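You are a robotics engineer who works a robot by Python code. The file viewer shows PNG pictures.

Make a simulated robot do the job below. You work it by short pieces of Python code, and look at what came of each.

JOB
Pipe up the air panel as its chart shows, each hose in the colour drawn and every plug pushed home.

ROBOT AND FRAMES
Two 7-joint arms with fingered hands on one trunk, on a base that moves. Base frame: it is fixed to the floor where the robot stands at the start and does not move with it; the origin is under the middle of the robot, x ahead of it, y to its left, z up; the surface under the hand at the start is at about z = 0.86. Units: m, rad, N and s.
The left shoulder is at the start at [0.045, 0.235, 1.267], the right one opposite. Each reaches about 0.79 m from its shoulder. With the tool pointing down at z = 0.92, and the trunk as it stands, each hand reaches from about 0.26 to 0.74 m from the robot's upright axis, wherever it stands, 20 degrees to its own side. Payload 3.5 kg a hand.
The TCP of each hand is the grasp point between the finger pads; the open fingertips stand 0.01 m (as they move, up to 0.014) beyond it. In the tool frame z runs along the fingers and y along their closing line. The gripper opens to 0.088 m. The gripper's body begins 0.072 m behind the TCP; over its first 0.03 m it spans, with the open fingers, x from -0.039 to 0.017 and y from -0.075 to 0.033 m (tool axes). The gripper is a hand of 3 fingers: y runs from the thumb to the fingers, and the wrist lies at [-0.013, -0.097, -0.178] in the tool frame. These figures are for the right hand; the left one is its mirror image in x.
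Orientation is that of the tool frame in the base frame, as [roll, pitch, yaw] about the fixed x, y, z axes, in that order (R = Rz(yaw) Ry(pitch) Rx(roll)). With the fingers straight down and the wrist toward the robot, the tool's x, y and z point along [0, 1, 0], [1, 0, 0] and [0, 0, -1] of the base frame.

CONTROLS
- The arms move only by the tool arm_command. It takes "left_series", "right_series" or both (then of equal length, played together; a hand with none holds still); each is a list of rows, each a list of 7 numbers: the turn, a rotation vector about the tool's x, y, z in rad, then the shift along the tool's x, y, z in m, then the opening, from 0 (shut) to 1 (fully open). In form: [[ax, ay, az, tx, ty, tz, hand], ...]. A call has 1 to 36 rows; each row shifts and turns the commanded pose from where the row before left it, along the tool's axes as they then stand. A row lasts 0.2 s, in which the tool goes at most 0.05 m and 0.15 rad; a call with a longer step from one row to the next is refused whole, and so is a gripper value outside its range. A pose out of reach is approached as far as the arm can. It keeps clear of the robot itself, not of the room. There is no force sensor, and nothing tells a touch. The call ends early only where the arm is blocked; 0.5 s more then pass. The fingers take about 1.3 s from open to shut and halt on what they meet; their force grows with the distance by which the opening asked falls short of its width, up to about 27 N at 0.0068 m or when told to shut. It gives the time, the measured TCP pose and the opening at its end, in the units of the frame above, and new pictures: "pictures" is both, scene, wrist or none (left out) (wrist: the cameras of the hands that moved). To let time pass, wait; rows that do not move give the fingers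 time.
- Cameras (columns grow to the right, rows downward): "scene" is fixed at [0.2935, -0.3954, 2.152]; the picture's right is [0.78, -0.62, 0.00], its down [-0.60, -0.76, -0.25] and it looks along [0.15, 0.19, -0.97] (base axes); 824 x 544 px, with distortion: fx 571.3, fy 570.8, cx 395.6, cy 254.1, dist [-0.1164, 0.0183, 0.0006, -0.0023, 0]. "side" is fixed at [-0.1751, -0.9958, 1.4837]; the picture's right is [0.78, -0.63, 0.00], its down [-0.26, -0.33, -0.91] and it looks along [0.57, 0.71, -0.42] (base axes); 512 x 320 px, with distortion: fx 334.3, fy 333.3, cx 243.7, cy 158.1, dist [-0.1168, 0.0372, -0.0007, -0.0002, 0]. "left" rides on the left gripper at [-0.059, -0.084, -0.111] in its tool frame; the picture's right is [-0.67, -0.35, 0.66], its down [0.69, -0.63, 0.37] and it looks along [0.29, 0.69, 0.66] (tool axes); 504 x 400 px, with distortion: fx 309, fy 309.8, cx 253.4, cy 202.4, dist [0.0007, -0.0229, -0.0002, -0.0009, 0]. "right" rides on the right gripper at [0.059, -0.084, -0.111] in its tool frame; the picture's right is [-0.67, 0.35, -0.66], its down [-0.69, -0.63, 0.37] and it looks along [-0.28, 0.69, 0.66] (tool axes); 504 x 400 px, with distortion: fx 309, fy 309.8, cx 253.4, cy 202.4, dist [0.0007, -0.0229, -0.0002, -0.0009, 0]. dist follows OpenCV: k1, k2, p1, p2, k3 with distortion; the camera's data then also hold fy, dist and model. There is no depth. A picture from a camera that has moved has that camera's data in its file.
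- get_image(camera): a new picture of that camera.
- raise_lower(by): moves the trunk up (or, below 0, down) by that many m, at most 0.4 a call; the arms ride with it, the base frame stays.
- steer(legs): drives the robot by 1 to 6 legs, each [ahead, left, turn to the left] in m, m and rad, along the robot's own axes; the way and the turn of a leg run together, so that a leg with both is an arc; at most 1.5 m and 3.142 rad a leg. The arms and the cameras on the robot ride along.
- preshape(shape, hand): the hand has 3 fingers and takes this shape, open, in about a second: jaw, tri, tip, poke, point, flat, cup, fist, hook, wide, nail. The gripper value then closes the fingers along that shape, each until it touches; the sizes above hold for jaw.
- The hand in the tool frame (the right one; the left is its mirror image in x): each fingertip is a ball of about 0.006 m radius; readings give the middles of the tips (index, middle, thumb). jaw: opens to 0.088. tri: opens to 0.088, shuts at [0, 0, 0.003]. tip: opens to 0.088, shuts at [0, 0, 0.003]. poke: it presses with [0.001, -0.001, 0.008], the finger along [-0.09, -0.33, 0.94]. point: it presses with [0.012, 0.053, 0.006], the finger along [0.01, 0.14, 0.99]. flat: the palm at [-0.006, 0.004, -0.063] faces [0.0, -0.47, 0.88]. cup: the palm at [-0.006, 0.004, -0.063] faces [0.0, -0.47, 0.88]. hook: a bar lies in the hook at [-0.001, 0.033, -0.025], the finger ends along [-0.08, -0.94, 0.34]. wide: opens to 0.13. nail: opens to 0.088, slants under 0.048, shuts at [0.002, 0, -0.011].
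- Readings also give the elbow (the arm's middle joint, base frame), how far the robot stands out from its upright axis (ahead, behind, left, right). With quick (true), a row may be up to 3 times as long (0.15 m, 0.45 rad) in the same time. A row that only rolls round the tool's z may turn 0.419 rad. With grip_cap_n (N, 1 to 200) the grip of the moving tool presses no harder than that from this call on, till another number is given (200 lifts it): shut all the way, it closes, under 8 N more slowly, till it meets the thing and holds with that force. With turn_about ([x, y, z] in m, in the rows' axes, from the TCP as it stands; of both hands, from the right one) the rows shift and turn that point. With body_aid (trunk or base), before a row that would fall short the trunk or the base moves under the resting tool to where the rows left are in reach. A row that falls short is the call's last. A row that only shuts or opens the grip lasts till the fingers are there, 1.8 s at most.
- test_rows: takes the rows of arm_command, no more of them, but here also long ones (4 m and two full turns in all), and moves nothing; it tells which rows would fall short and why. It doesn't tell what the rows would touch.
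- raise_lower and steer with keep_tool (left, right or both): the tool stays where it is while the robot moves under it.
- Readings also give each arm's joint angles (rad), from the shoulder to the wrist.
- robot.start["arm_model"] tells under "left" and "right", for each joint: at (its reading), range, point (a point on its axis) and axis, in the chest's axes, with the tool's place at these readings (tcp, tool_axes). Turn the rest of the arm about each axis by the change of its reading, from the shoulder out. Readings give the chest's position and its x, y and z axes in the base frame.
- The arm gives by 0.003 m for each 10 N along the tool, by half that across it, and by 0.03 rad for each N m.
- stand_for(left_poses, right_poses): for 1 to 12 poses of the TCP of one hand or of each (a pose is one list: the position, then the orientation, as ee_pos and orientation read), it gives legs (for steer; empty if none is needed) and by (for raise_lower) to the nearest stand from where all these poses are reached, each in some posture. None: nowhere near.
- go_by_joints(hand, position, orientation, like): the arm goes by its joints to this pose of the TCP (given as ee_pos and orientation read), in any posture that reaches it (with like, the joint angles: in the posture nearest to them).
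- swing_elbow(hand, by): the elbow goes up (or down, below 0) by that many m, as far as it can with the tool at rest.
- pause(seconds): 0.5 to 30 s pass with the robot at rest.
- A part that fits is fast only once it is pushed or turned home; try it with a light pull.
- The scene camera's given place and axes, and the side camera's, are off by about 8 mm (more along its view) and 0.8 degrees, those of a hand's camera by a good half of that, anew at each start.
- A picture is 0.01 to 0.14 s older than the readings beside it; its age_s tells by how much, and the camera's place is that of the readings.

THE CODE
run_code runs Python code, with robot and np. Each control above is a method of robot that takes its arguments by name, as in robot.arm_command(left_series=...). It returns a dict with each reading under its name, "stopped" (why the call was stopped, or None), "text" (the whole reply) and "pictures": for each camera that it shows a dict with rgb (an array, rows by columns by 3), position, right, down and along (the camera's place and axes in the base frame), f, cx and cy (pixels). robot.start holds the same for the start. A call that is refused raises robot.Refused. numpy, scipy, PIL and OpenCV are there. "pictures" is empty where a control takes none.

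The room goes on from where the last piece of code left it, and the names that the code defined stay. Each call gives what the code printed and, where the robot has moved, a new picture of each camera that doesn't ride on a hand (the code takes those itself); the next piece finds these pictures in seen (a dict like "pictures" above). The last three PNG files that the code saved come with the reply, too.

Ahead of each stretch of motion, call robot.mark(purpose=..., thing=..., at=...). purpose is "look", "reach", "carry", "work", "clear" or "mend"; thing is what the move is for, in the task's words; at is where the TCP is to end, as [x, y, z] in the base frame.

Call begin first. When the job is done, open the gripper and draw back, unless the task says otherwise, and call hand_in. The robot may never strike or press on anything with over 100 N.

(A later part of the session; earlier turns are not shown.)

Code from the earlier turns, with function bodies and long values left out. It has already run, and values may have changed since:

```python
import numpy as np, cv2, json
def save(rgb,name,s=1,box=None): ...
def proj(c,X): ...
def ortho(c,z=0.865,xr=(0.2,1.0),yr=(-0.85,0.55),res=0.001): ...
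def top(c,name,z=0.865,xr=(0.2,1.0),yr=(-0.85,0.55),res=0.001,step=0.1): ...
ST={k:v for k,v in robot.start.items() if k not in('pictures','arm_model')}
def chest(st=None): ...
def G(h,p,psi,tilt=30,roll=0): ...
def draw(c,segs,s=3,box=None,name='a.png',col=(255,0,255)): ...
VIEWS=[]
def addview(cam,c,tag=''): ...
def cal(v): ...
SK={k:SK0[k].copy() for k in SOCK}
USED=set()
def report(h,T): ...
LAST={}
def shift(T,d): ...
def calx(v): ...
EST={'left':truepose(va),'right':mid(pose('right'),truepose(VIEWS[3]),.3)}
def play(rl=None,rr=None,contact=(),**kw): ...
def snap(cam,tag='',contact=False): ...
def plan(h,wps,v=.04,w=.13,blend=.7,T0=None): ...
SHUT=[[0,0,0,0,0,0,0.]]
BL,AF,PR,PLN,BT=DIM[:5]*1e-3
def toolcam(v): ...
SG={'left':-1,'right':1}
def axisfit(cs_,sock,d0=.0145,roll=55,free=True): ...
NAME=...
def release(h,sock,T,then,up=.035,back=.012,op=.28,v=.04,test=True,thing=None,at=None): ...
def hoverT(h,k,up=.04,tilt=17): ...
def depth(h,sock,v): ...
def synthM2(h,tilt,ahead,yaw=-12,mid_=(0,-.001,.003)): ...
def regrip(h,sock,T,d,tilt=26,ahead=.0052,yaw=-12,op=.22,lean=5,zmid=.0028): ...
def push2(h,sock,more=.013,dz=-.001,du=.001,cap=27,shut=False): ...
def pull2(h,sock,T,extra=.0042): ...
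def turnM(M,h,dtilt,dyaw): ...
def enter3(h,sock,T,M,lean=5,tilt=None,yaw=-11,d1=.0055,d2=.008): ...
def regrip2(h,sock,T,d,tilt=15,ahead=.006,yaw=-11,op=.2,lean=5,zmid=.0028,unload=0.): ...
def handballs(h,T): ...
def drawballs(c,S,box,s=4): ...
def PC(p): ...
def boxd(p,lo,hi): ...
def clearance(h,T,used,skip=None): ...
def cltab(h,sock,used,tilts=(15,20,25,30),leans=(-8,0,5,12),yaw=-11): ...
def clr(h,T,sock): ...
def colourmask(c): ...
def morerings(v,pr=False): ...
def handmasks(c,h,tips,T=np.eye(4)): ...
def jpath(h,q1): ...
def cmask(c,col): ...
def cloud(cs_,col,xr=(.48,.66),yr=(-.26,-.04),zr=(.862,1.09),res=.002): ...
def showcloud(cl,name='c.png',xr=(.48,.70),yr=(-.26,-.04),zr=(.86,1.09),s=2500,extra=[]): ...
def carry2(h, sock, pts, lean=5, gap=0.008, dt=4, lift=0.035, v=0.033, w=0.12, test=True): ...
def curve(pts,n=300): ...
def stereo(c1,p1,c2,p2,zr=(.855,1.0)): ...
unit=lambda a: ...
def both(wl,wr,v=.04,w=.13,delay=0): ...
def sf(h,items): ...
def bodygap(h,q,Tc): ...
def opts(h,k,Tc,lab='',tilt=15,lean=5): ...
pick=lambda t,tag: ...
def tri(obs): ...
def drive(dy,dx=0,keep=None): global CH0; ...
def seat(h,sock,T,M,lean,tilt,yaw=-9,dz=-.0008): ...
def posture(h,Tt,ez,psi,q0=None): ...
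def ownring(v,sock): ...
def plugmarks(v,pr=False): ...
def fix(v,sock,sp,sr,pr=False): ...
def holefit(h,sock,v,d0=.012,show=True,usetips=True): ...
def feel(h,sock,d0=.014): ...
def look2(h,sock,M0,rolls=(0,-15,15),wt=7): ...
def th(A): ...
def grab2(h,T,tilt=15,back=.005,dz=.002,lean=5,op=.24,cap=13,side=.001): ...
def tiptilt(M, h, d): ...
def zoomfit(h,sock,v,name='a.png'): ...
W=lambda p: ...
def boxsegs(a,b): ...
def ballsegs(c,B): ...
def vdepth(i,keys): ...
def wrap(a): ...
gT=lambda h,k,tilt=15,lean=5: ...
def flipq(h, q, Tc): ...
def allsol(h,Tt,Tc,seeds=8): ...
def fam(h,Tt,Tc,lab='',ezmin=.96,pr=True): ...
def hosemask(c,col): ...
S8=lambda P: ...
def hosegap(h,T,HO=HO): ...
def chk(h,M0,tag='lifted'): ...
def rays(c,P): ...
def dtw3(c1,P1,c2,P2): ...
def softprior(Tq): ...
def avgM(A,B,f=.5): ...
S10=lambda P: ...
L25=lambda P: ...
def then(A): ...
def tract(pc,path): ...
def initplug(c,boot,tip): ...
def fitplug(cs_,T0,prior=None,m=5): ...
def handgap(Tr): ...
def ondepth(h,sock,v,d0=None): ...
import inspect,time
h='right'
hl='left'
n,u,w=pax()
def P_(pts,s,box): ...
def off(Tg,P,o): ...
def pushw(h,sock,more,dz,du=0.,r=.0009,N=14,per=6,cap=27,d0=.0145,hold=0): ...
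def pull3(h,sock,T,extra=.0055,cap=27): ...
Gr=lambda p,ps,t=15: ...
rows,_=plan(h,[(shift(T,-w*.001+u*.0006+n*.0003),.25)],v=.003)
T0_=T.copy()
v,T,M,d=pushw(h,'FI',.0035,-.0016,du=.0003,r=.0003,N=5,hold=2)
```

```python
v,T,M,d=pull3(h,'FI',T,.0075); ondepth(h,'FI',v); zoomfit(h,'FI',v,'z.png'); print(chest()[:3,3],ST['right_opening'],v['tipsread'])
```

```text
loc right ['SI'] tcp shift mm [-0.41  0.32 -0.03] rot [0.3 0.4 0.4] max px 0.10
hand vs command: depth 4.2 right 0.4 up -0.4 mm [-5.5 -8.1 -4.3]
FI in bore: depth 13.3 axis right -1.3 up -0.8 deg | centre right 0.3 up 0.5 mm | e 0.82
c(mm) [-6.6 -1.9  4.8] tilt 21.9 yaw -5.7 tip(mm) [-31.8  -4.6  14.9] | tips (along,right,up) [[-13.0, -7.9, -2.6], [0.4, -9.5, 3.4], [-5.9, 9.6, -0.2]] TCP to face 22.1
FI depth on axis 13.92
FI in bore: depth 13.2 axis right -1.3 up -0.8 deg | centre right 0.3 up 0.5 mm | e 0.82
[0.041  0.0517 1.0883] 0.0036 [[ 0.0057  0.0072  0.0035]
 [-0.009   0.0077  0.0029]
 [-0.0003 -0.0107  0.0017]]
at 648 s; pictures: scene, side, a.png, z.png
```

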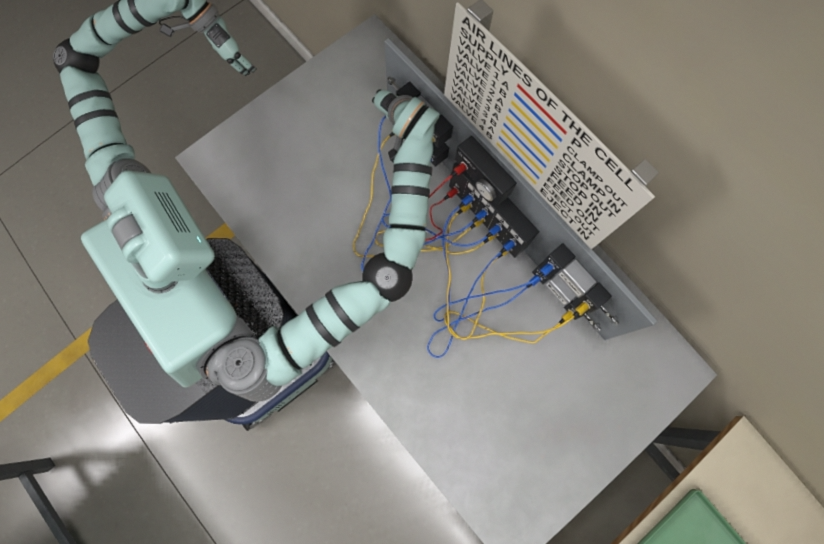

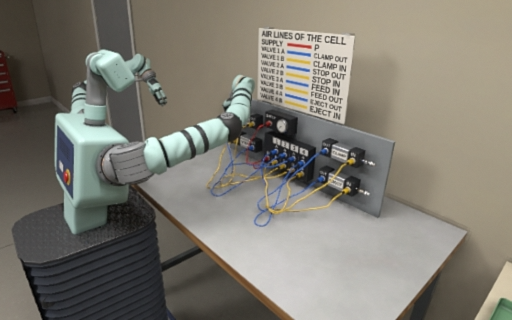

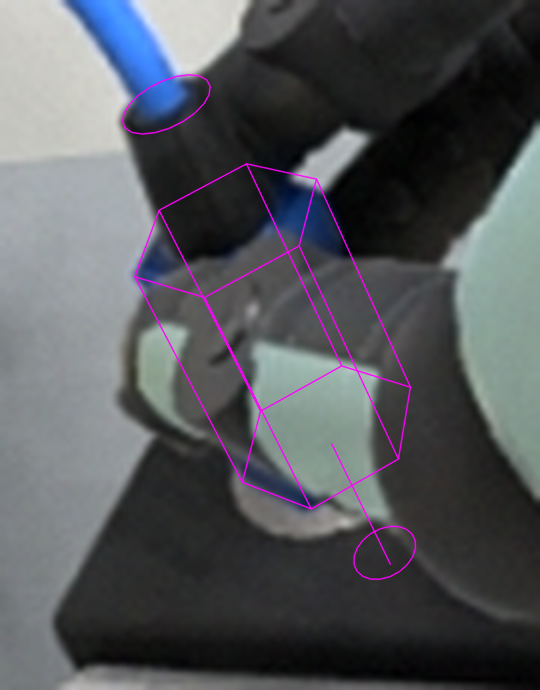

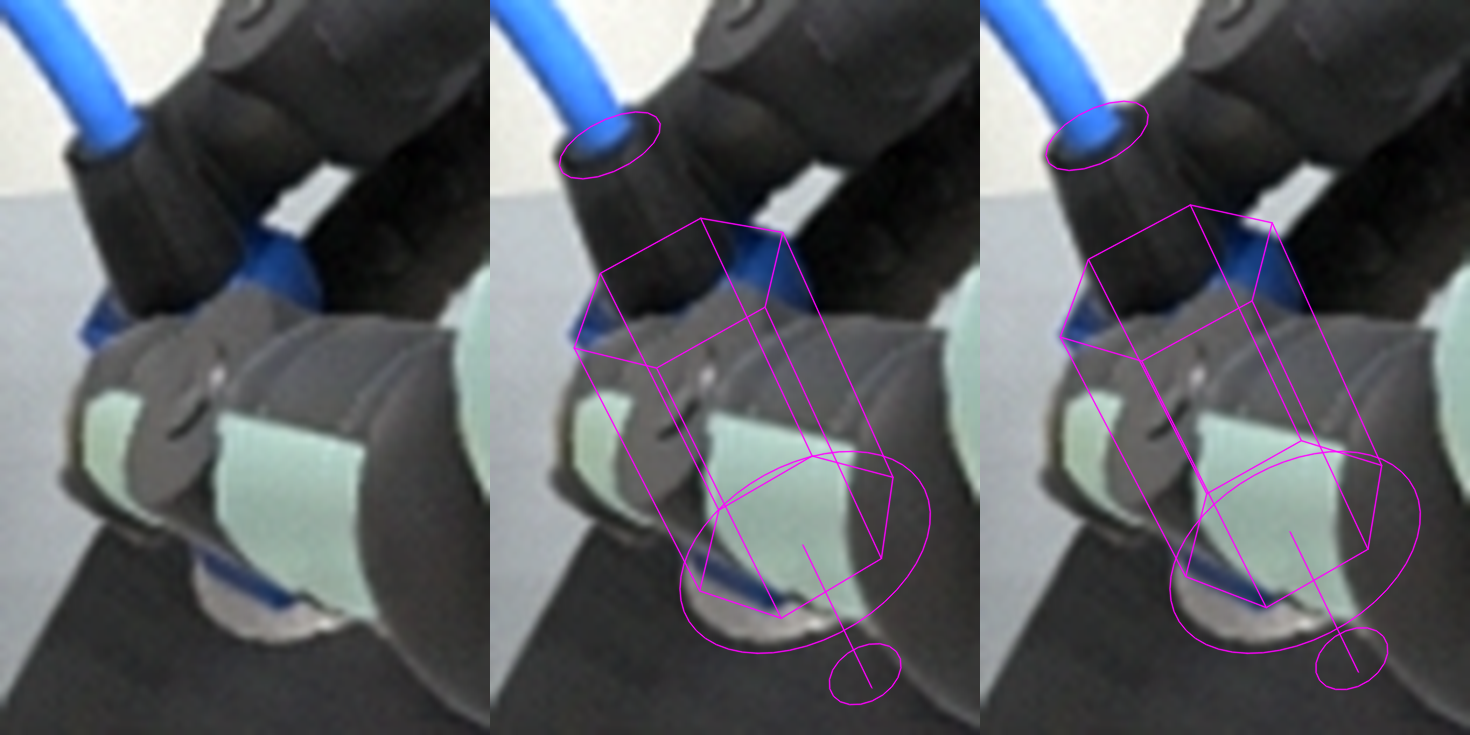

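```python
release(h,'FI',T,None,up=.04,back=.035,op=.26,v=.03); USED.add('FI')
v=snap(h,'FI',True); v['tipsread']=v['tips']; T=fix(v,'FI',.0015,.004); EST[h]=T; VFI=v
for s_ in('FI','SI'): ondepth(h,s_,v)
zoomfit(h,'FI',v,'z.png'); save(v['rgb'],'w.png'); print(sorted(USED),len(USED)); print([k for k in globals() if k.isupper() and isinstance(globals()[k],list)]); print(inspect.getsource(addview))
```

```text
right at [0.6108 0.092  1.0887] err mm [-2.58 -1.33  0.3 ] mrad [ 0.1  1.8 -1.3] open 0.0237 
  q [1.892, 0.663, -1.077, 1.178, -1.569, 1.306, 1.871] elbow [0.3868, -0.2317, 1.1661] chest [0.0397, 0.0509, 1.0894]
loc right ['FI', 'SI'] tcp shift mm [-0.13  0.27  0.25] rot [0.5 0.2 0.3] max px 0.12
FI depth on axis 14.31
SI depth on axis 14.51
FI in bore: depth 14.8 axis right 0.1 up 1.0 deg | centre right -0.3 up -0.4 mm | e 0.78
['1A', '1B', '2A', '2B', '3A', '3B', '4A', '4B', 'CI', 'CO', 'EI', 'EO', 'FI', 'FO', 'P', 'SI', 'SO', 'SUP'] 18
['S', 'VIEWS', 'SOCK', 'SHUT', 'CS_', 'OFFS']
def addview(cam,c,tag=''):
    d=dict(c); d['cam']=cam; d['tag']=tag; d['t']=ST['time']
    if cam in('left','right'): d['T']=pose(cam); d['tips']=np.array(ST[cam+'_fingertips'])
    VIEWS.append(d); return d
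at 651 s; pictures: scene, side, z.png, w.png
```

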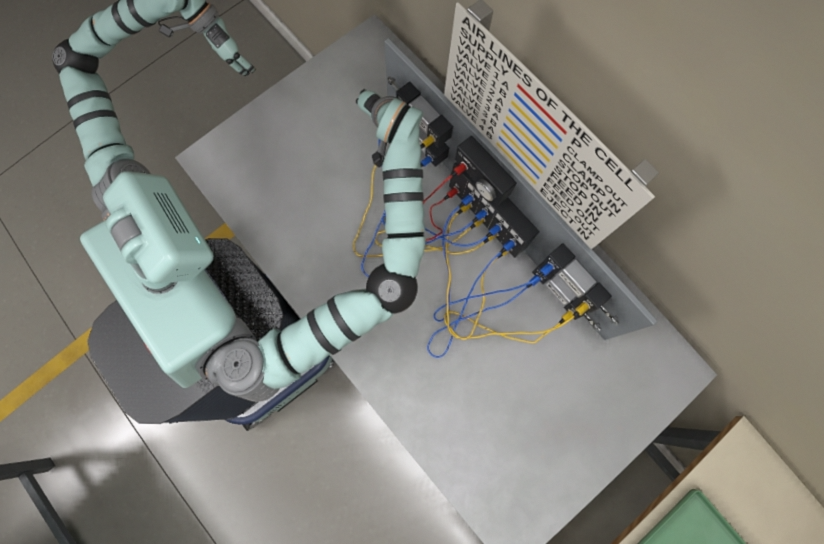

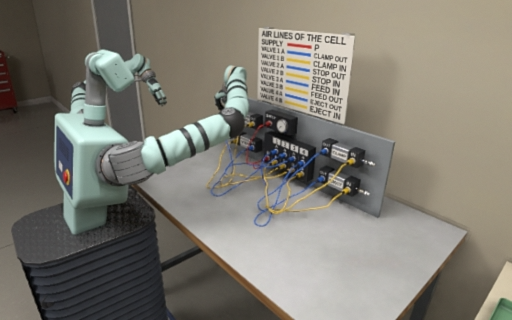

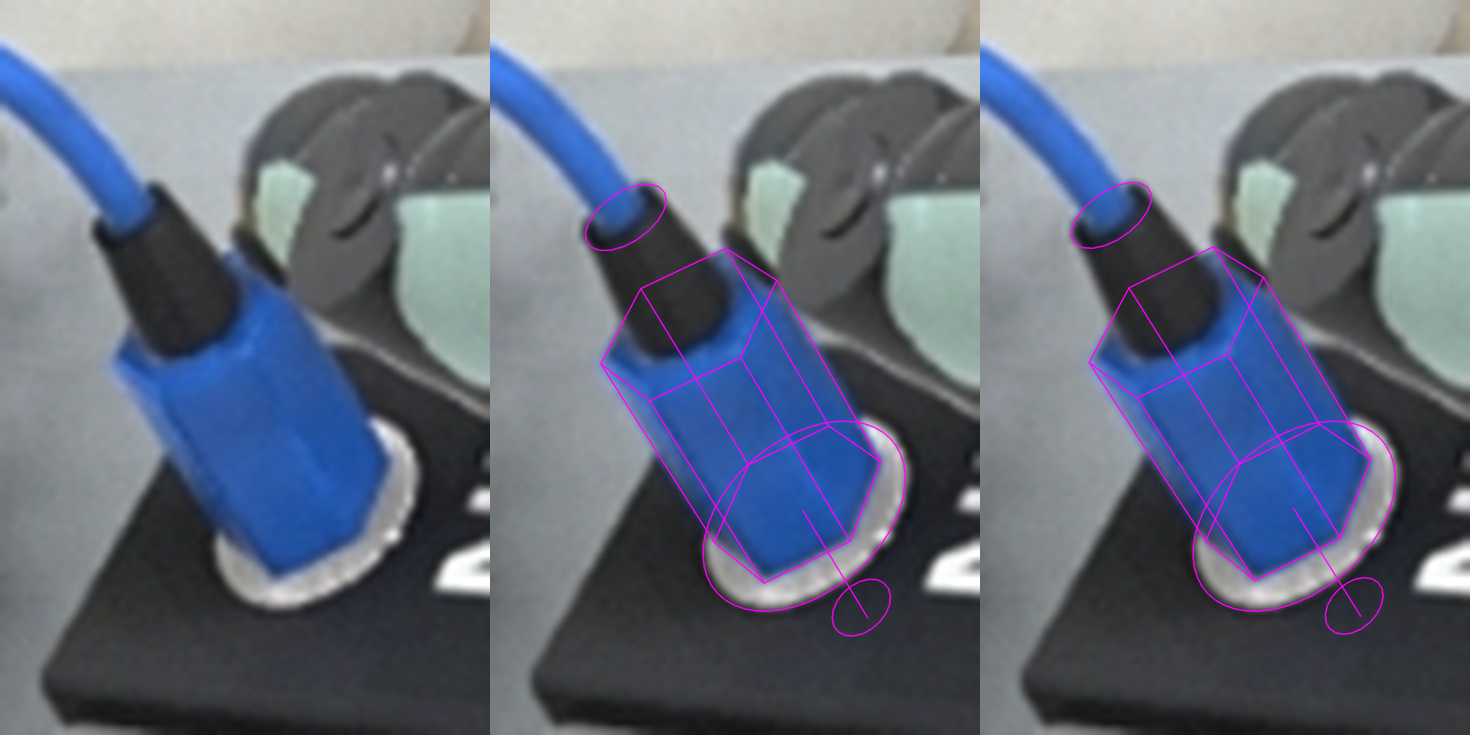

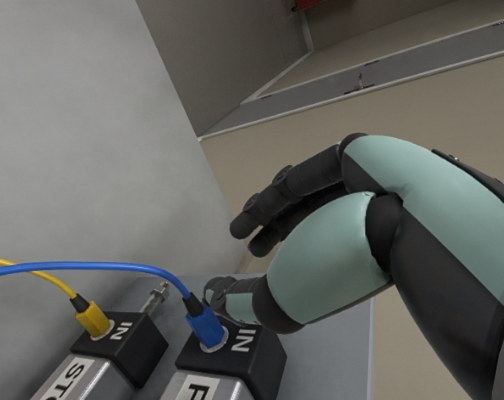

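```python
print(len(VIEWS))
HV=[x for x in VIEWS if x['cam'] in('left','right')]
TD={}
for s_ in USED:
    ts=[x['t'] for x in HV if np.linalg.norm(x['T'][:3,3]-(SK[s_]-n*.02))<.013]; TD[s_]=max(ts) if ts else 0
print({k:round(t) for k,t in sorted(TD.items(),key=lambda t:t[1])})
CAND={}
for s_ in USED:
    L=[]; seen_t=set()
    for x in HV:
        if x['t']<=TD[s_] or 'rings' not in x or len(x['rings'])<2 or (x['cam'],round(x['t'],1)) in seen_t: continue
        c=calx(x); X=np.array([SK[s_]+n*.004,SK[s_]-n*.03]); dist=np.linalg.norm(c['position']-SK[s_])
        if ((X-c['position'])@c['along']).min()<.03 or dist>.3: continue
        uv=proj(c,X); mg=.012*309/dist
        if (uv[:,0].min()<mg or uv[:,0].max()>504-mg or uv[:,1].min()<mg or uv[:,1].max()>400-mg): continue
        seen_t.add((x['cam'],round(x['t'],1))); L.append((dist,x))
    CAND[s_]=L; print(s_,len(L),[(x['cam'][0],round(x['t']),round(dd,2)) for dd,x in sorted(L,key=lambda t:t[0])[:6]])
```

```text
351
{'P': 37, 'SUP': 80, 'SI': 111, '2B': 138, 'SO': 188, 'FO': 211, '3B': 232, '4B': 290, 'EI': 318, 'EO': 338, '4A': 365, 'CI': 385, 'CO': 431, '1B': 469, '1A': 522, '2A': 577, '3A': 604, 'FI': 648}
SO 26 [('l', 210, np.float64(0.23)), ('l', 202, np.float64(0.23)), ('l', 200, np.float64(0.24)), ('r', 246, np.float64(0.25)), ('r', 461, np.float64(0.26)), ('r', 459, np.float64(0.26))]
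CI 3 [('l', 402, np.float64(0.24)), ('l', 400, np.float64(0.24)), ('r', 411, np.float64(0.29))]
CO 0 []
2B 40 [('r', 506, np.float64(0.16)), ('r', 513, np.float64(0.16)), ('r', 507, np.float64(0.16)), ('r', 510, np.float64(0.17)), ('r', 503, np.float64(0.17)), ('r', 511, np.float64(0.17))]
FI 1 [('r', 651, np.float64(0.21))]
P 69 [('r', 468, np.float64(0.19)), ('r', 461, np.float64(0.19)), ('r', 469, np.float64(0.19)), ('r', 464, np.float64(0.19)), ('r', 246, np.float64(0.2)), ('r', 457, np.float64(0.2))]
2A 8 [('r', 602, np.float64(0.19)), ('r', 601, np.float64(0.19)), ('r', 604, np.float64(0.19)), ('r', 598, np.float64(0.2)), ('r', 597, np.float64(0.2)), ('r', 596, np.float64(0.2))]
4A 6 [('l', 367, np.float64(0.19)), ('r', 430, np.float64(0.26)), ('r', 431, np.float64(0.26)), ('r', 428, np.float64(0.27)), ('r', 427, np.float64(0.27)), ('r', 425, np.float64(0.27))]
SI 5 [('r', 631, np.float64(0.24)), ('r', 628, np.float64(0.24)), ('r', 627, np.float64(0.24)), ('r', 626, np.float64(0.24)), ('r', 651, np.float64(0.28))]
1A 27 [('r', 524, np.float64(0.19)), ('r', 564, np.float64(0.19)), ('r', 557, np.float64(0.19)), ('r', 575, np.float64(0.19)), ('r', 573, np.float64(0.19)), ('r', 572, np.float64(0.19))]
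3A 1 [('r', 606, np.float64(0.21))]
SUP 45 [('r', 520, np.float64(0.17)), ('r', 521, np.float64(0.17)), ('r', 519, np.float64(0.17)), ('r', 516, np.float64(0.17)), ('r', 524, np.float64(0.18)), ('r', 513, np.float64(0.18))]
3B 30 [('l', 358, np.float64(0.16)), ('l', 361, np.float64(0.17)), ('l', 364, np.float64(0.17)), ('r', 564, np.float64(0.17)), ('l', 363, np.float64(0.17)), ('l', 365, np.float64(0.17))]
4B 21 [('r', 602, np.float64(0.17)), ('r', 601, np.float64(0.17)), ('r', 604, np.float64(0.17)), ('l', 358, np.float64(0.18)), ('l', 361, np.float64(0.19)), ('l', 356, np.float64(0.19))]
EI 4 [('l', 382, np.float64(0.23)), ('l', 380, np.float64(0.24)), ('l', 402, np.float64(0.3)), ('l', 400, np.float64(0.3))]
1B 39 [('r', 506, np.float64(0.18)), ('r', 513, np.float64(0.18)), ('r', 507, np.float64(0.18)), ('r', 510, np.float64(0.19)), ('r', 503, np.float64(0.19)), ('r', 511, np.float64(0.19))]
FO 31 [('r', 520, np.float64(0.25)), ('r', 521, np.float64(0.25)), ('r', 519, np.float64(0.25)), ('r', 522, np.float64(0.25)), ('r', 516, np.float64(0.25)), ('r', 246, np.float64(0.26))]
EO 15 [('r', 430, np.float64(0.22)), ('r', 431, np.float64(0.22)), ('r', 428, np.float64(0.23)), ('r', 427, np.float64(0.23)), ('l', 358, np.float64(0.24)), ('l', 402, np.float64(0.24))]
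at 651 s; pictures: none, as the robot has not moved
```

```python
RES={}; t00=time.time()
for s_ in sorted(USED,key=lambda k:TD[k]):
    out=[]; LAST['maskred']=s_ not in('P','SUP')
    L=sorted(CAND[s_],key=lambda t:t[0])
    for dist,x in L:
        if len(out)>=8: break
        cc=calx(x); cc['occ'],cc['nolum']=handmasks(toolcam(x),x['cam'],x.get('tipsread',x['tips']))
        uv=proj(cc,SK[s_]-n*np.linspace(0,.028,8)[:,None]).astype(int)
        if cc['occ'][uv[:,1],uv[:,0]].mean()>.15: continue
        try: dd,Ta,e_=axisfit([cc],s_,d0=.0145,roll=0)
        except Exception as ex: continue
        out.append((dd,e_,x,dist))
    RES[s_]=out; ds=np.array([o[0] for o in out])
    print(s_,'median %.2f'%(np.median(ds) if len(ds) else np.nan),[(o[2]['cam'][0],round(o[2]['t']),round(float(o[0]),1)) for o in out])
LAST['maskred']=True; print(time.time()-t00)
```

```text
P median 15.16 [('r', 468, 15.3), ('r', 461, 15.2), ('r', 469, 15.3), ('r', 464, 15.5), ('r', 246, 15.1), ('r', 245, 13.0), ('r', 459, 15.1), ('r', 506, 14.5)]
SUP median 14.60 [('r', 520, 14.3), ('r', 521, 14.6), ('r', 519, 14.5), ('r', 516, 14.6), ('r', 524, 14.6), ('r', 513, 15.5), ('r', 506, 14.8), ('r', 500, 17.8)]
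SI median 14.63 [('r', 631, 14.6), ('r', 628, 14.7), ('r', 627, 14.7), ('r', 626, 14.6), ('r', 651, 14.5)]
2B median 14.20 [('r', 506, 14.3), ('r', 513, 14.3), ('r', 507, 14.2), ('r', 510, 14.2), ('r', 503, 14.2), ('r', 511, 14.2), ('r', 521, 14.1), ('r', 520, 14.2)]
SO median 14.72 [('l', 210, 14.8), ('l', 202, 14.7), ('l', 200, 14.5), ('r', 461, 14.6), ('r', 459, 14.8), ('r', 245, 12.9), ('r', 468, 18.2), ('r', 464, 15.5)]
FO median 13.78 [('r', 520, 13.7), ('r', 521, 13.9), ('r', 519, 12.2), ('r', 522, 12.9), ('r', 516, 11.7), ('r', 246, 15.2), ('r', 500, 14.8), ('r', 524, 15.1)]
3B median 14.80 [('l', 358, 15.0), ('l', 361, 14.3), ('l', 364, 14.8), ('r', 564, 14.8), ('l', 363, 14.8), ('l', 365, 14.7), ('r', 575, 14.9), ('r', 573, 14.9)]
4B median 14.59 [('r', 602, 14.6), ('r', 601, 14.6), ('r', 604, 14.7), ('l', 358, 14.8), ('l', 361, 14.3), ('l', 356, 14.7), ('l', 364, 14.5), ('l', 363, 14.5)]
EI median 14.58 [('l', 382, 14.7), ('l', 380, 14.5), ('l', 402, 14.4), ('l', 400, 14.7)]
EO median 14.42 [('r', 430, 14.4), ('r', 431, 14.4), ('r', 428, 14.5), ('r', 427, 14.6), ('l', 358, 14.6), ('l', 402, 14.4), ('l', 356, 11.2), ('l', 361, 11.0)]
4A median 14.81 [('l', 367, 13.8), ('r', 430, 14.6), ('r', 431, 14.8), ('r', 428, 14.8), ('r', 427, 16.4), ('r', 425, 15.1)]
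CI median 12.38 [('l', 402, 6.3), ('l', 400, 17.1), ('r', 411, 12.4)]
CO median nan []
1B median 14.67 [('r', 506, 14.7), ('r', 513, 14.7), ('r', 507, 14.7), ('r', 510, 14.6), ('r', 503, 14.6), ('r', 511, 14.7), ('r', 521, 14.6), ('r', 520, 14.7)]
1A median 14.27 [('r', 564, 14.2), ('r', 557, 13.6), ('r', 575, 14.5), ('r', 573, 14.5), ('r', 572, 14.3), ('r', 547, 14.2), ('r', 561, 14.3), ('r', 558, 14.3)]
2A median 14.27 [('r', 602, 14.8), ('r', 601, 14.2), ('r', 604, 14.2), ('r', 598, 14.7), ('r', 597, 14.3), ('r', 596, 17.6), ('r', 579, 14.3), ('r', 606, 14.0)]
3A median 14.38 [('r', 606, 14.4)]
FI median 14.31 [('r', 651, 14.3)]
334.5453882217407
at 651 s; pictures: none, as the robot has not moved
```

```python
def crop(x,s_,S_=490,ov=True):
    cc=calx(x); dist=np.linalg.norm(cc['position']-SK[s_]); r=int(.028*309/dist); uu=proj(cc,SK[s_]-n*.014)[0].astype(int); box=(uu[0]-r,uu[1]-r,uu[0]+r,uu[1]+r)
    a=np.linspace(0,6.29,50)[:,None]; ring=[SK[s_]+.0096*(np.cos(a)*u+np.sin(a)*w)]
    tail=[SK[s_]-n*(BL+PLN-.0145+BT)+.0035*(np.cos(a)*u+np.sin(a)*w)]
    c2=dict(cc); c2['rgb']=np.clip(cc['rgb']*1.5,0,255); im=draw(c2,ring+tail if ov else [],S_/(2*r),box,None); im=cv2.resize(im,(S_,S_))
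    cv2.putText(im,'%s %s t%d %.2fm'%(s_,x['cam'][0],x['t'],dist),(5,22),0,.7,(0,255,0),2); return im
def allviews(s_,dmax=.36):
    L=[]; st=set()
    for x in HV:
        if x['t']<TD[s_] or (x['cam'],round(x['t'],1)) in st: continue
        c=calx(x); X=np.array([SK[s_]+n*.004,SK[s_]-n*.03]); dist=np.linalg.norm(c['position']-SK[s_])
        if ((X-c['position'])@c['along']).min()<.03 or dist>dmax: continue
        uv=proj(c,X)
        if (uv[:,0].min()<5 or uv[:,0].max()>499 or uv[:,1].min()<5 or uv[:,1].max()>395): continue
        st.add((x['cam'],round(x['t'],1))); L.append((dist,x))
    return sorted(L,key=lambda t:t[0])
rows_=[]
for s_ in('CO','CI'):
    L=allviews(s_); print(s_,[(x['cam'][0],round(x['t']),round(float(dd),2),len(x.get('rings',[]))) for dd,x in L])
    ims=[crop(x,s_,330) for dd,x in L[:6]]; ims+=[np.zeros((330,330,3),np.uint8)]*(6-len(ims)); rows_.append(np.hstack(ims))
L=[x for dd,x in allviews('FO') if round(x['t']) in(211,246,500,524,545,596,598)]; print([(x['cam'],x['t']) for x in L])
ims=[crop(x,'FO',330) for x in L[:6]]; ims+=[np.zeros((330,330,3),np.uint8)]*(6-len(ims)); rows_.append(np.hstack(ims))
save(np.vstack(rows_),'m.png')
```

```text
CO [('r', 431, 0.16, 3)]
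CI [('l', 385, 0.16, 1), ('l', 402, 0.24, 2), ('l', 400, 0.24, 2), ('r', 411, 0.29, 5)]
[('left', 211.1), ('right', 246.5), ('right', 500.2), ('right', 524.4), ('right', 544.6), ('right', 595.7), ('right', 598.3)]
at 651 s; pictures: m.png
```

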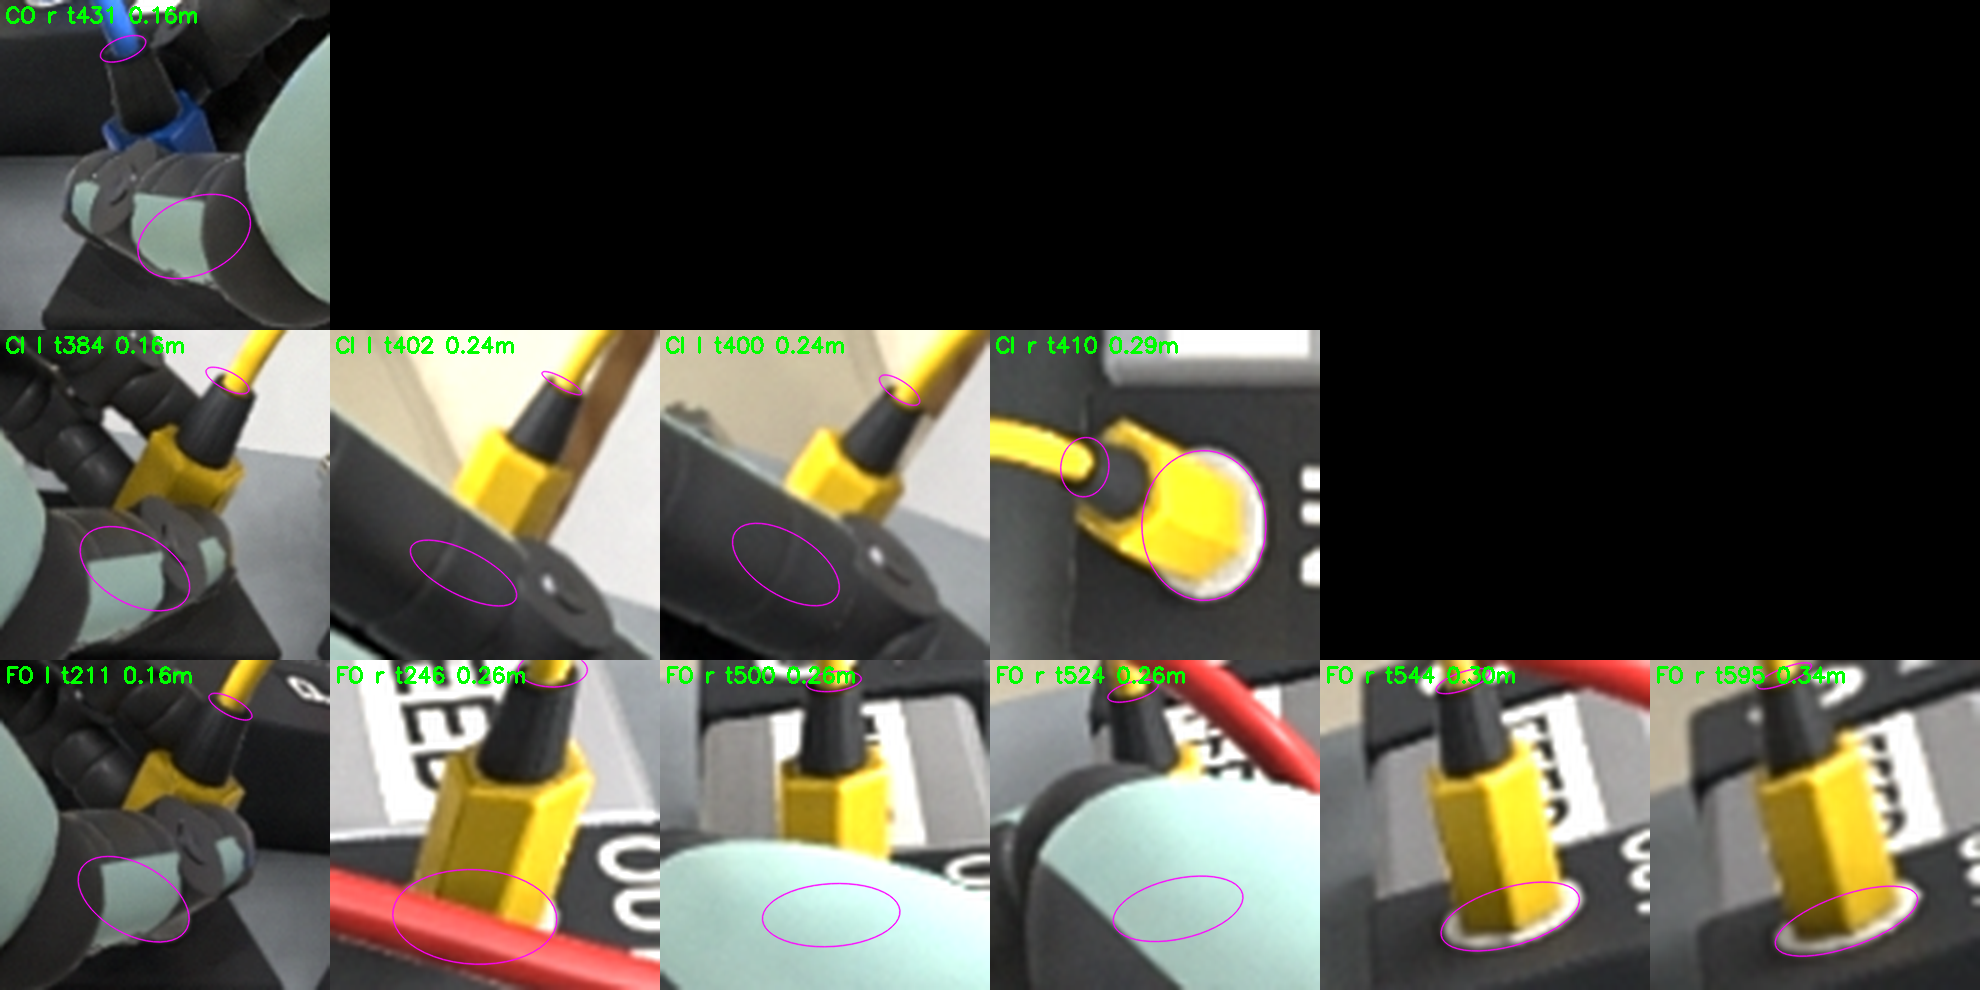

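```python
R1=shift(EST[h],[-.06,-.005,.03]); R2=G(h,np.array([.37,-.02,1.13]),10,15,SG[h]*5)
L1=shift(EST[hl],[-.06,0,.02])
rr,_=plan(h,[(R1,.4,.8),(R2,1.)],v=.04); rl,_=plan(hl,[(L1,1.)],v=.008)
print(len(rr),len(rl),robot.test_rows(right_series=rr)['text'][:60],robot.test_rows(left_series=rl)['text'][:60])
robot.mark(purpose='clear',thing='air panel',at=list(R2[:3,3]))
r=play(rl=rl,rr=rr,grip_cap_n=27); report(h,R2); report(hl,L1)
cs=cal(snap('scene')); top(cs,'t.png',z=.93,xr=(.3,.8),yr=(-.6,.22),res=.00045,step=.1)
save(snap('right')['rgb'],'r.png'); save(snap('left')['rgb'],'l.png')
```

```text
9 10 every row is in reach
right fingertips at the last pose, as  left hand would fall short: row 8, 9 (row 8: joint 5 at its 
!! far from command left [ 0.0135 -0.0009 -0.0049]
!! far from command right [ 0.0162  0.009  -0.0017]
right at [ 0.3862 -0.011   1.1283] err mm [16.2  9.  -1.7] mrad [-1.4 -8.5  1.7] open 0.0789 
  q [1.792, 1.234, -0.787, 2.119, -1.422, 1.367, 2.37] elbow [0.3075, -0.3851, 1.1823] chest [0.039, 0.0502, 1.0867]
left at [0.4047 0.3649 1.1059] err mm [13.5 -0.9 -4.9] mrad [-2.   1.   1.5] open 0.0778 
  q [0.688, 1.48, 0.3, 1.902, 2.875, -1.983, -0.194] elbow [0.1801, 0.5784, 1.0844] chest [0.039, 0.0502, 1.0867]
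at 653 s; pictures: scene, side, t.png, r.png, l.png
```

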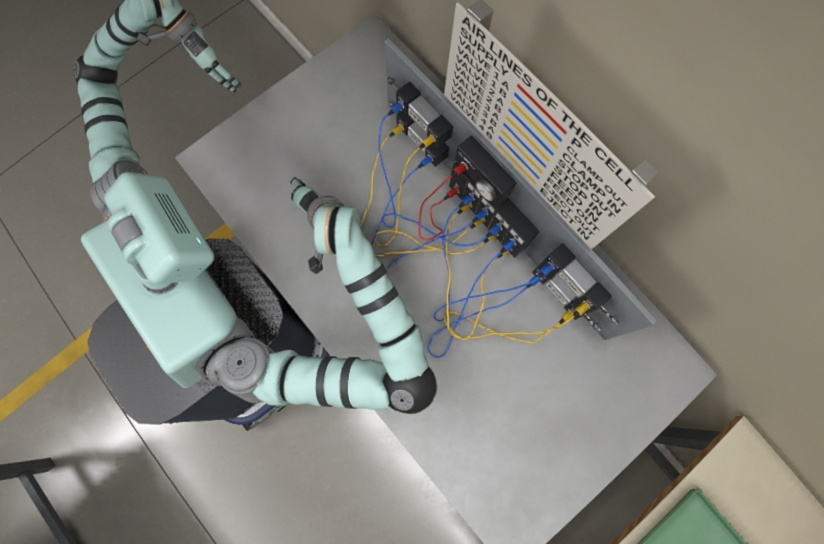

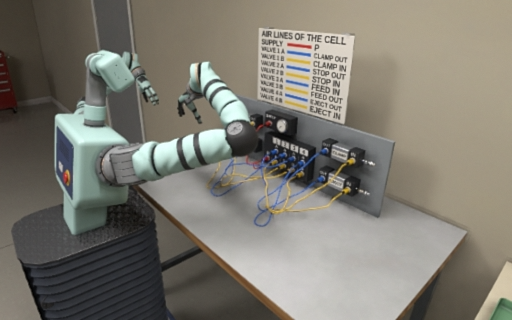

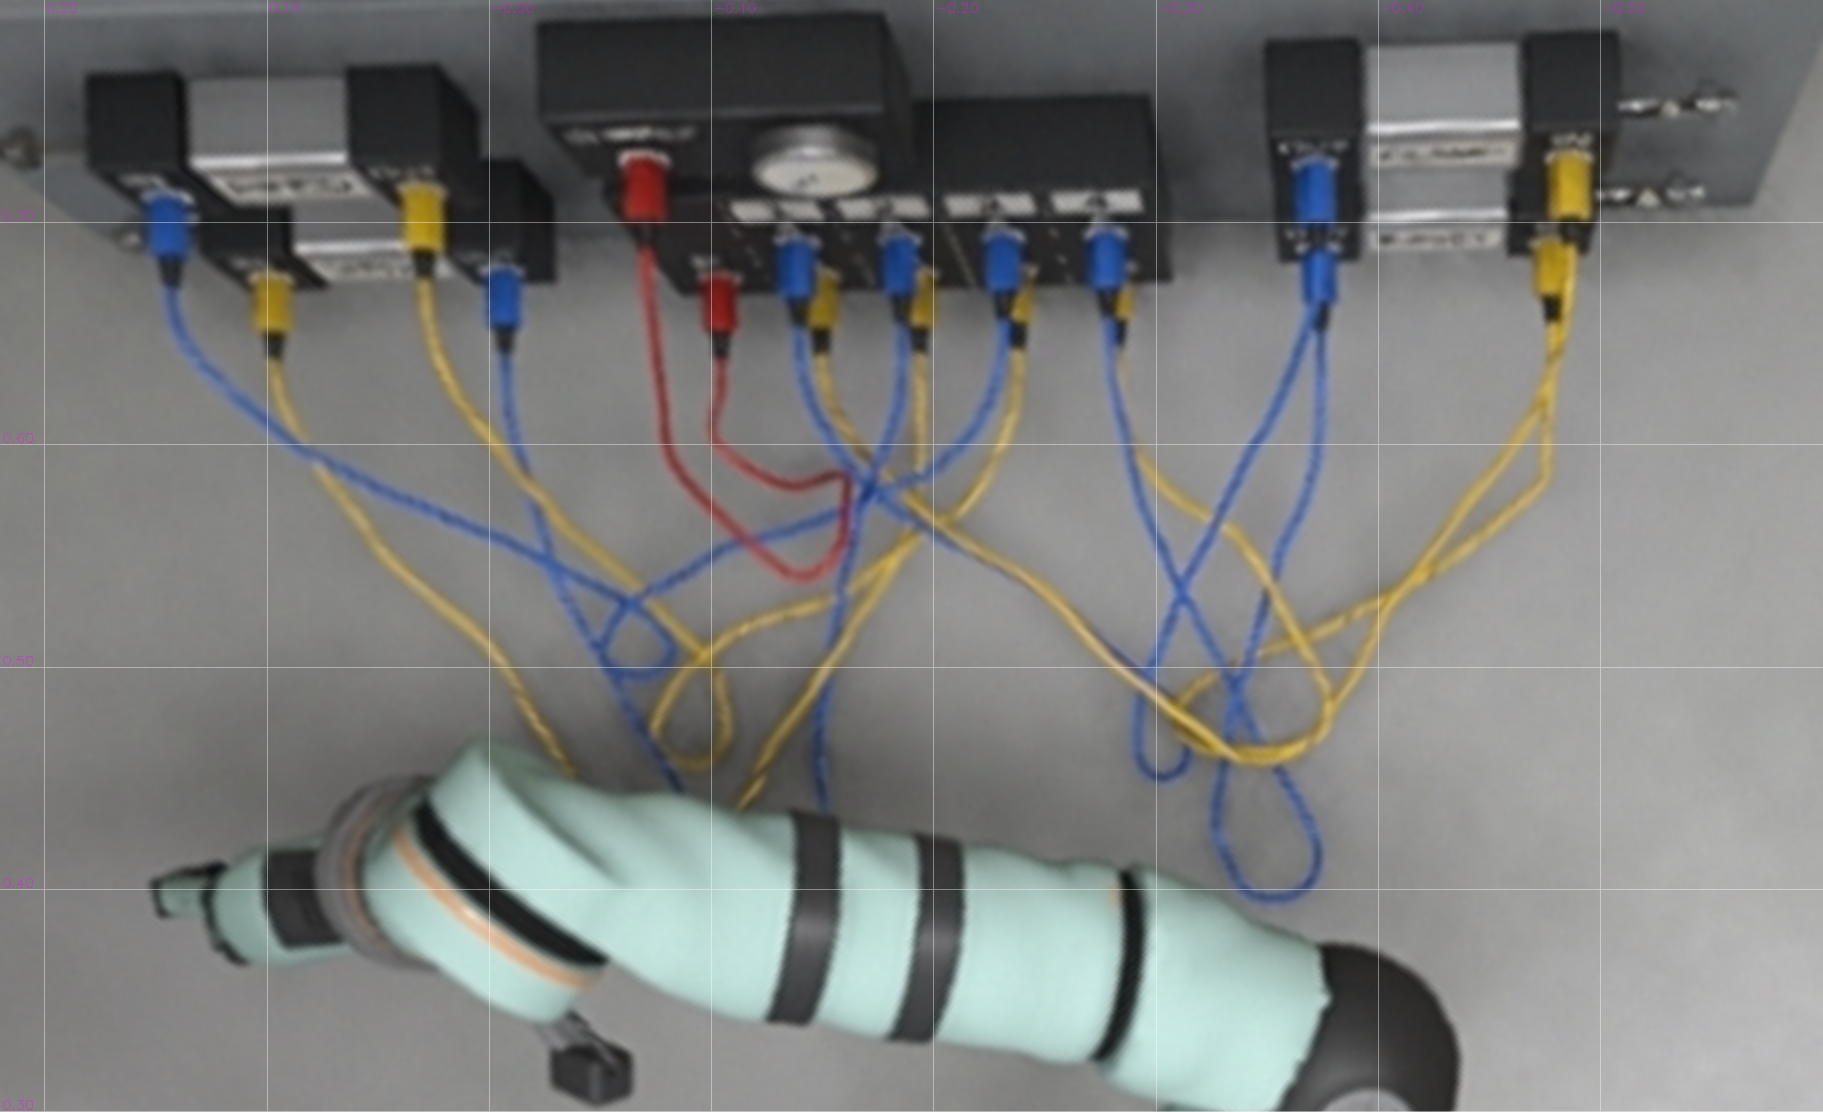

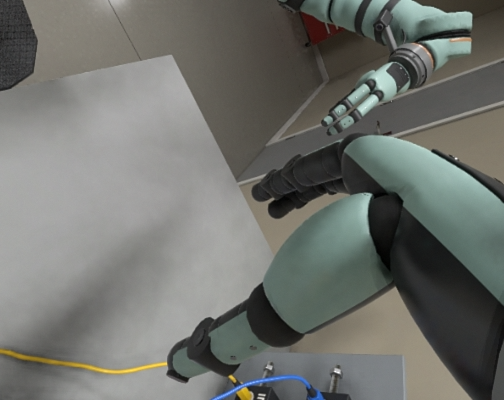

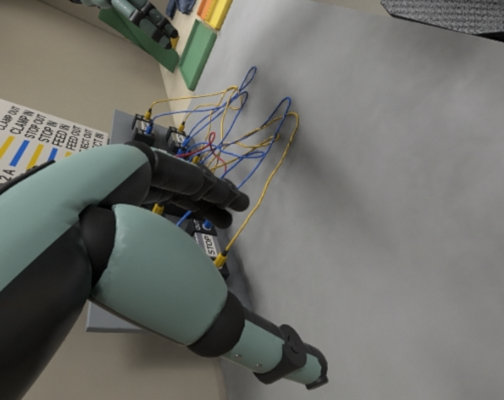

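```python
imgs=[np.asarray(snap('scene')['rgb'],float) for _ in range(8)]; cs2=dict(cs); cs2['rgb']=np.mean(imgs,0)
sd=[snap('side') for _ in range(8)]; csd=cal(sd[0]); csd=dict(csd); csd['rgb']=np.mean([np.asarray(x['rgb'],float) for x in sd],0)
draw(csd,[],7,(250,20,385,230),'c.png')
# every plug from above, with the port ring and the tail end of a seated plug drawn in
def ov(s_):
    a=np.linspace(0,6.29,50)[:,None]; return [SK[s_]+.0096*(np.cos(a)*u+np.sin(a)*w),SK[s_]-n*(BL+PLN-.0145)+.0075*(np.cos(a)*u+np.sin(a)*w)]
ims=[]
for s_ in('CO','CI','EO','EI','4A','3A','2A','1A','SUP','FO','FI','SO'):
    uu=proj(cs2,SK[s_]-n*.014)[0].astype(int); c2=dict(cs2); c2['rgb']=np.clip(cs2['rgb']*1.25,0,255)
    im=draw(c2,ov(s_),11,(uu[0]-15,uu[1]-15,uu[0]+15,uu[1]+15),None); cv2.putText(im,s_,(5,24),0,.8,(0,255,0),2); ims.append(im)
save(np.vstack([np.hstack(ims[:6]),np.hstack(ims[6:])]),'m.png')
for s_ in('CO','CI','4A','3A','2A','1A','FO','FI','SO','SI'):
    c2=dict(cs2); print(s_,'%.1f'%axisfit([c2],s_,d0=.0135,roll=0,free=False)[0],end=' | ')
```

```text
CO 14.5 | CI 14.3 | 4A 14.0 | 3A 14.2 | 2A 14.4 | 1A 14.1 | FO 15.0 | FI 14.1 | SO 14.2 | SI 14.7 |
at 653 s; pictures: c.png, m.png
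```

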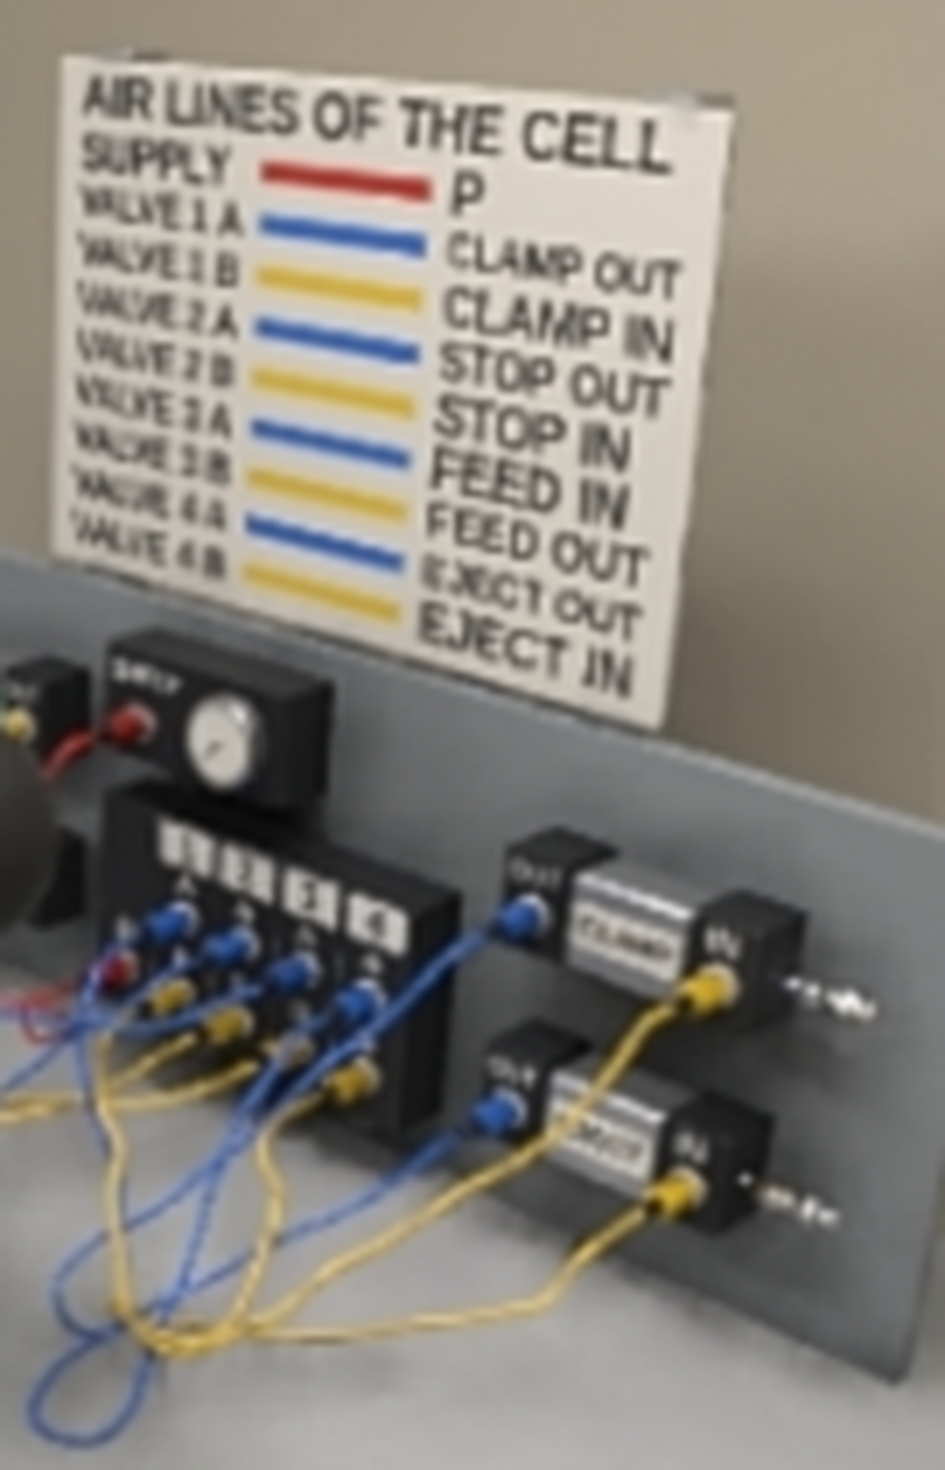

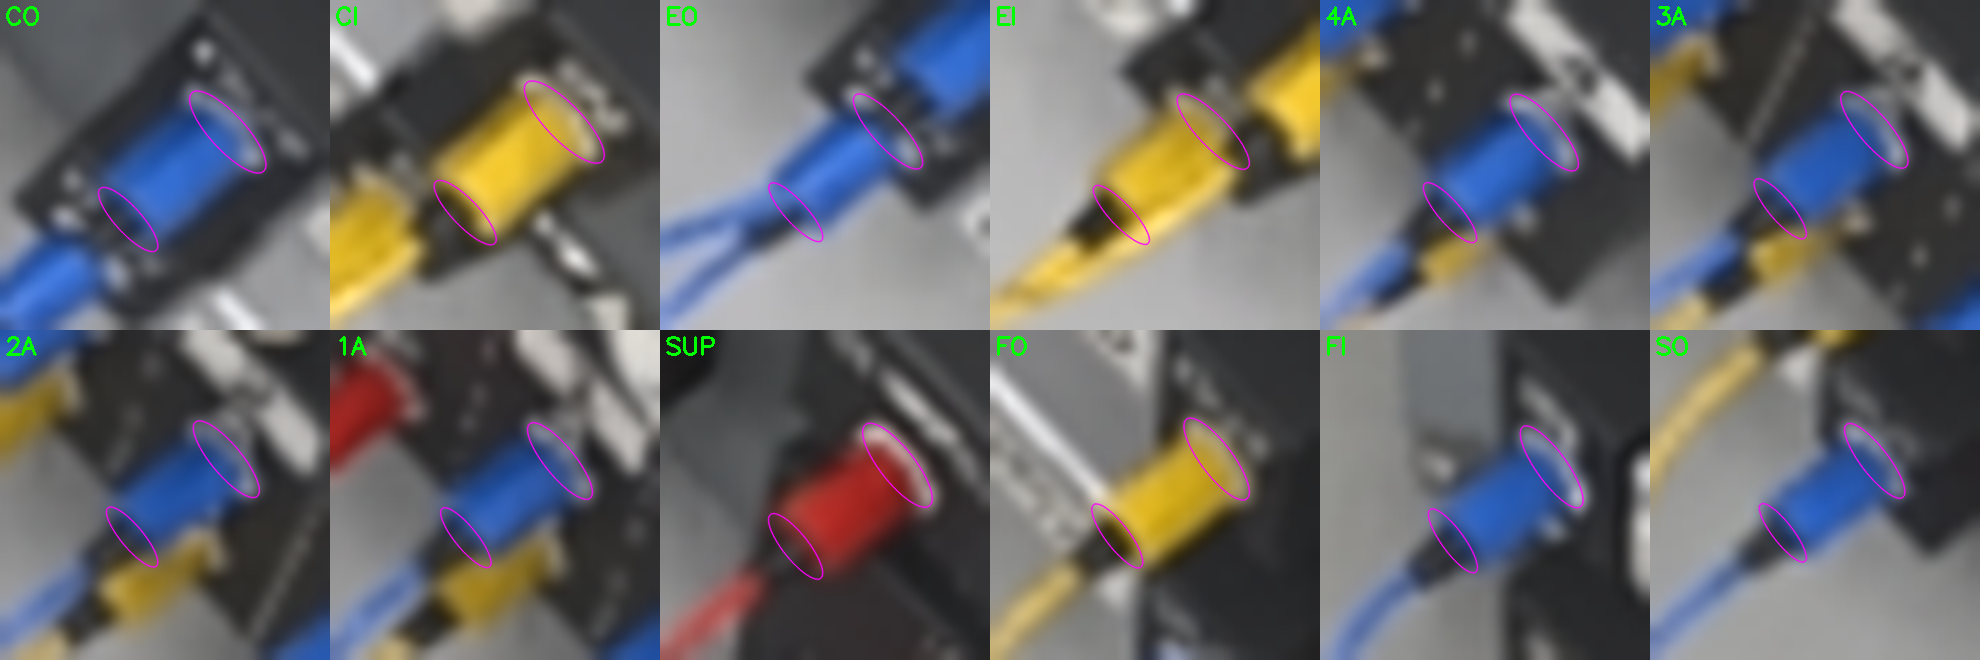

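```python
SV=[x for x in VIEWS if x['cam']=='scene']; print(sorted(set(round(x['t']) for x in SV)))
ims=[]
for t0 in(318,366,431):
    x=min([x for x in SV if x['t']>=t0-1],key=lambda x:x['t']); c=cal(x); im=ortho(c,.9,(.28,.76),(-.58,.18),.0008); im=np.ascontiguousarray(np.asarray(im).astype(np.uint8)); cv2.putText(im,'t %d'%x['t'],(5,24),0,.8,(0,255,0),2); ims.append(im)
im=np.ascontiguousarray(np.asarray(ortho(cs2,.9,(.28,.76),(-.58,.18),.0008)).astype(np.uint8)); ims.append(im)
save(np.vstack([np.hstack(ims[:2]),np.hstack(ims[2:])]),'m.png')
```

```text
[2, 13, 36, 37, 58, 63, 70, 74, 80, 100, 104, 111, 126, 138, 156, 161, 211, 236, 240, 245, 246, 248, 251, 257, 260, 271, 275, 278, 290, 298, 307, 318, 335, 338, 344, 348, 363, 364, 365, 367, 372, 385, 402, 411, 431, 448, 457, 469, 480, 485, 521, 524, 529, 532, 579, 604, 653]
at 653 s; pictures: m.png
```

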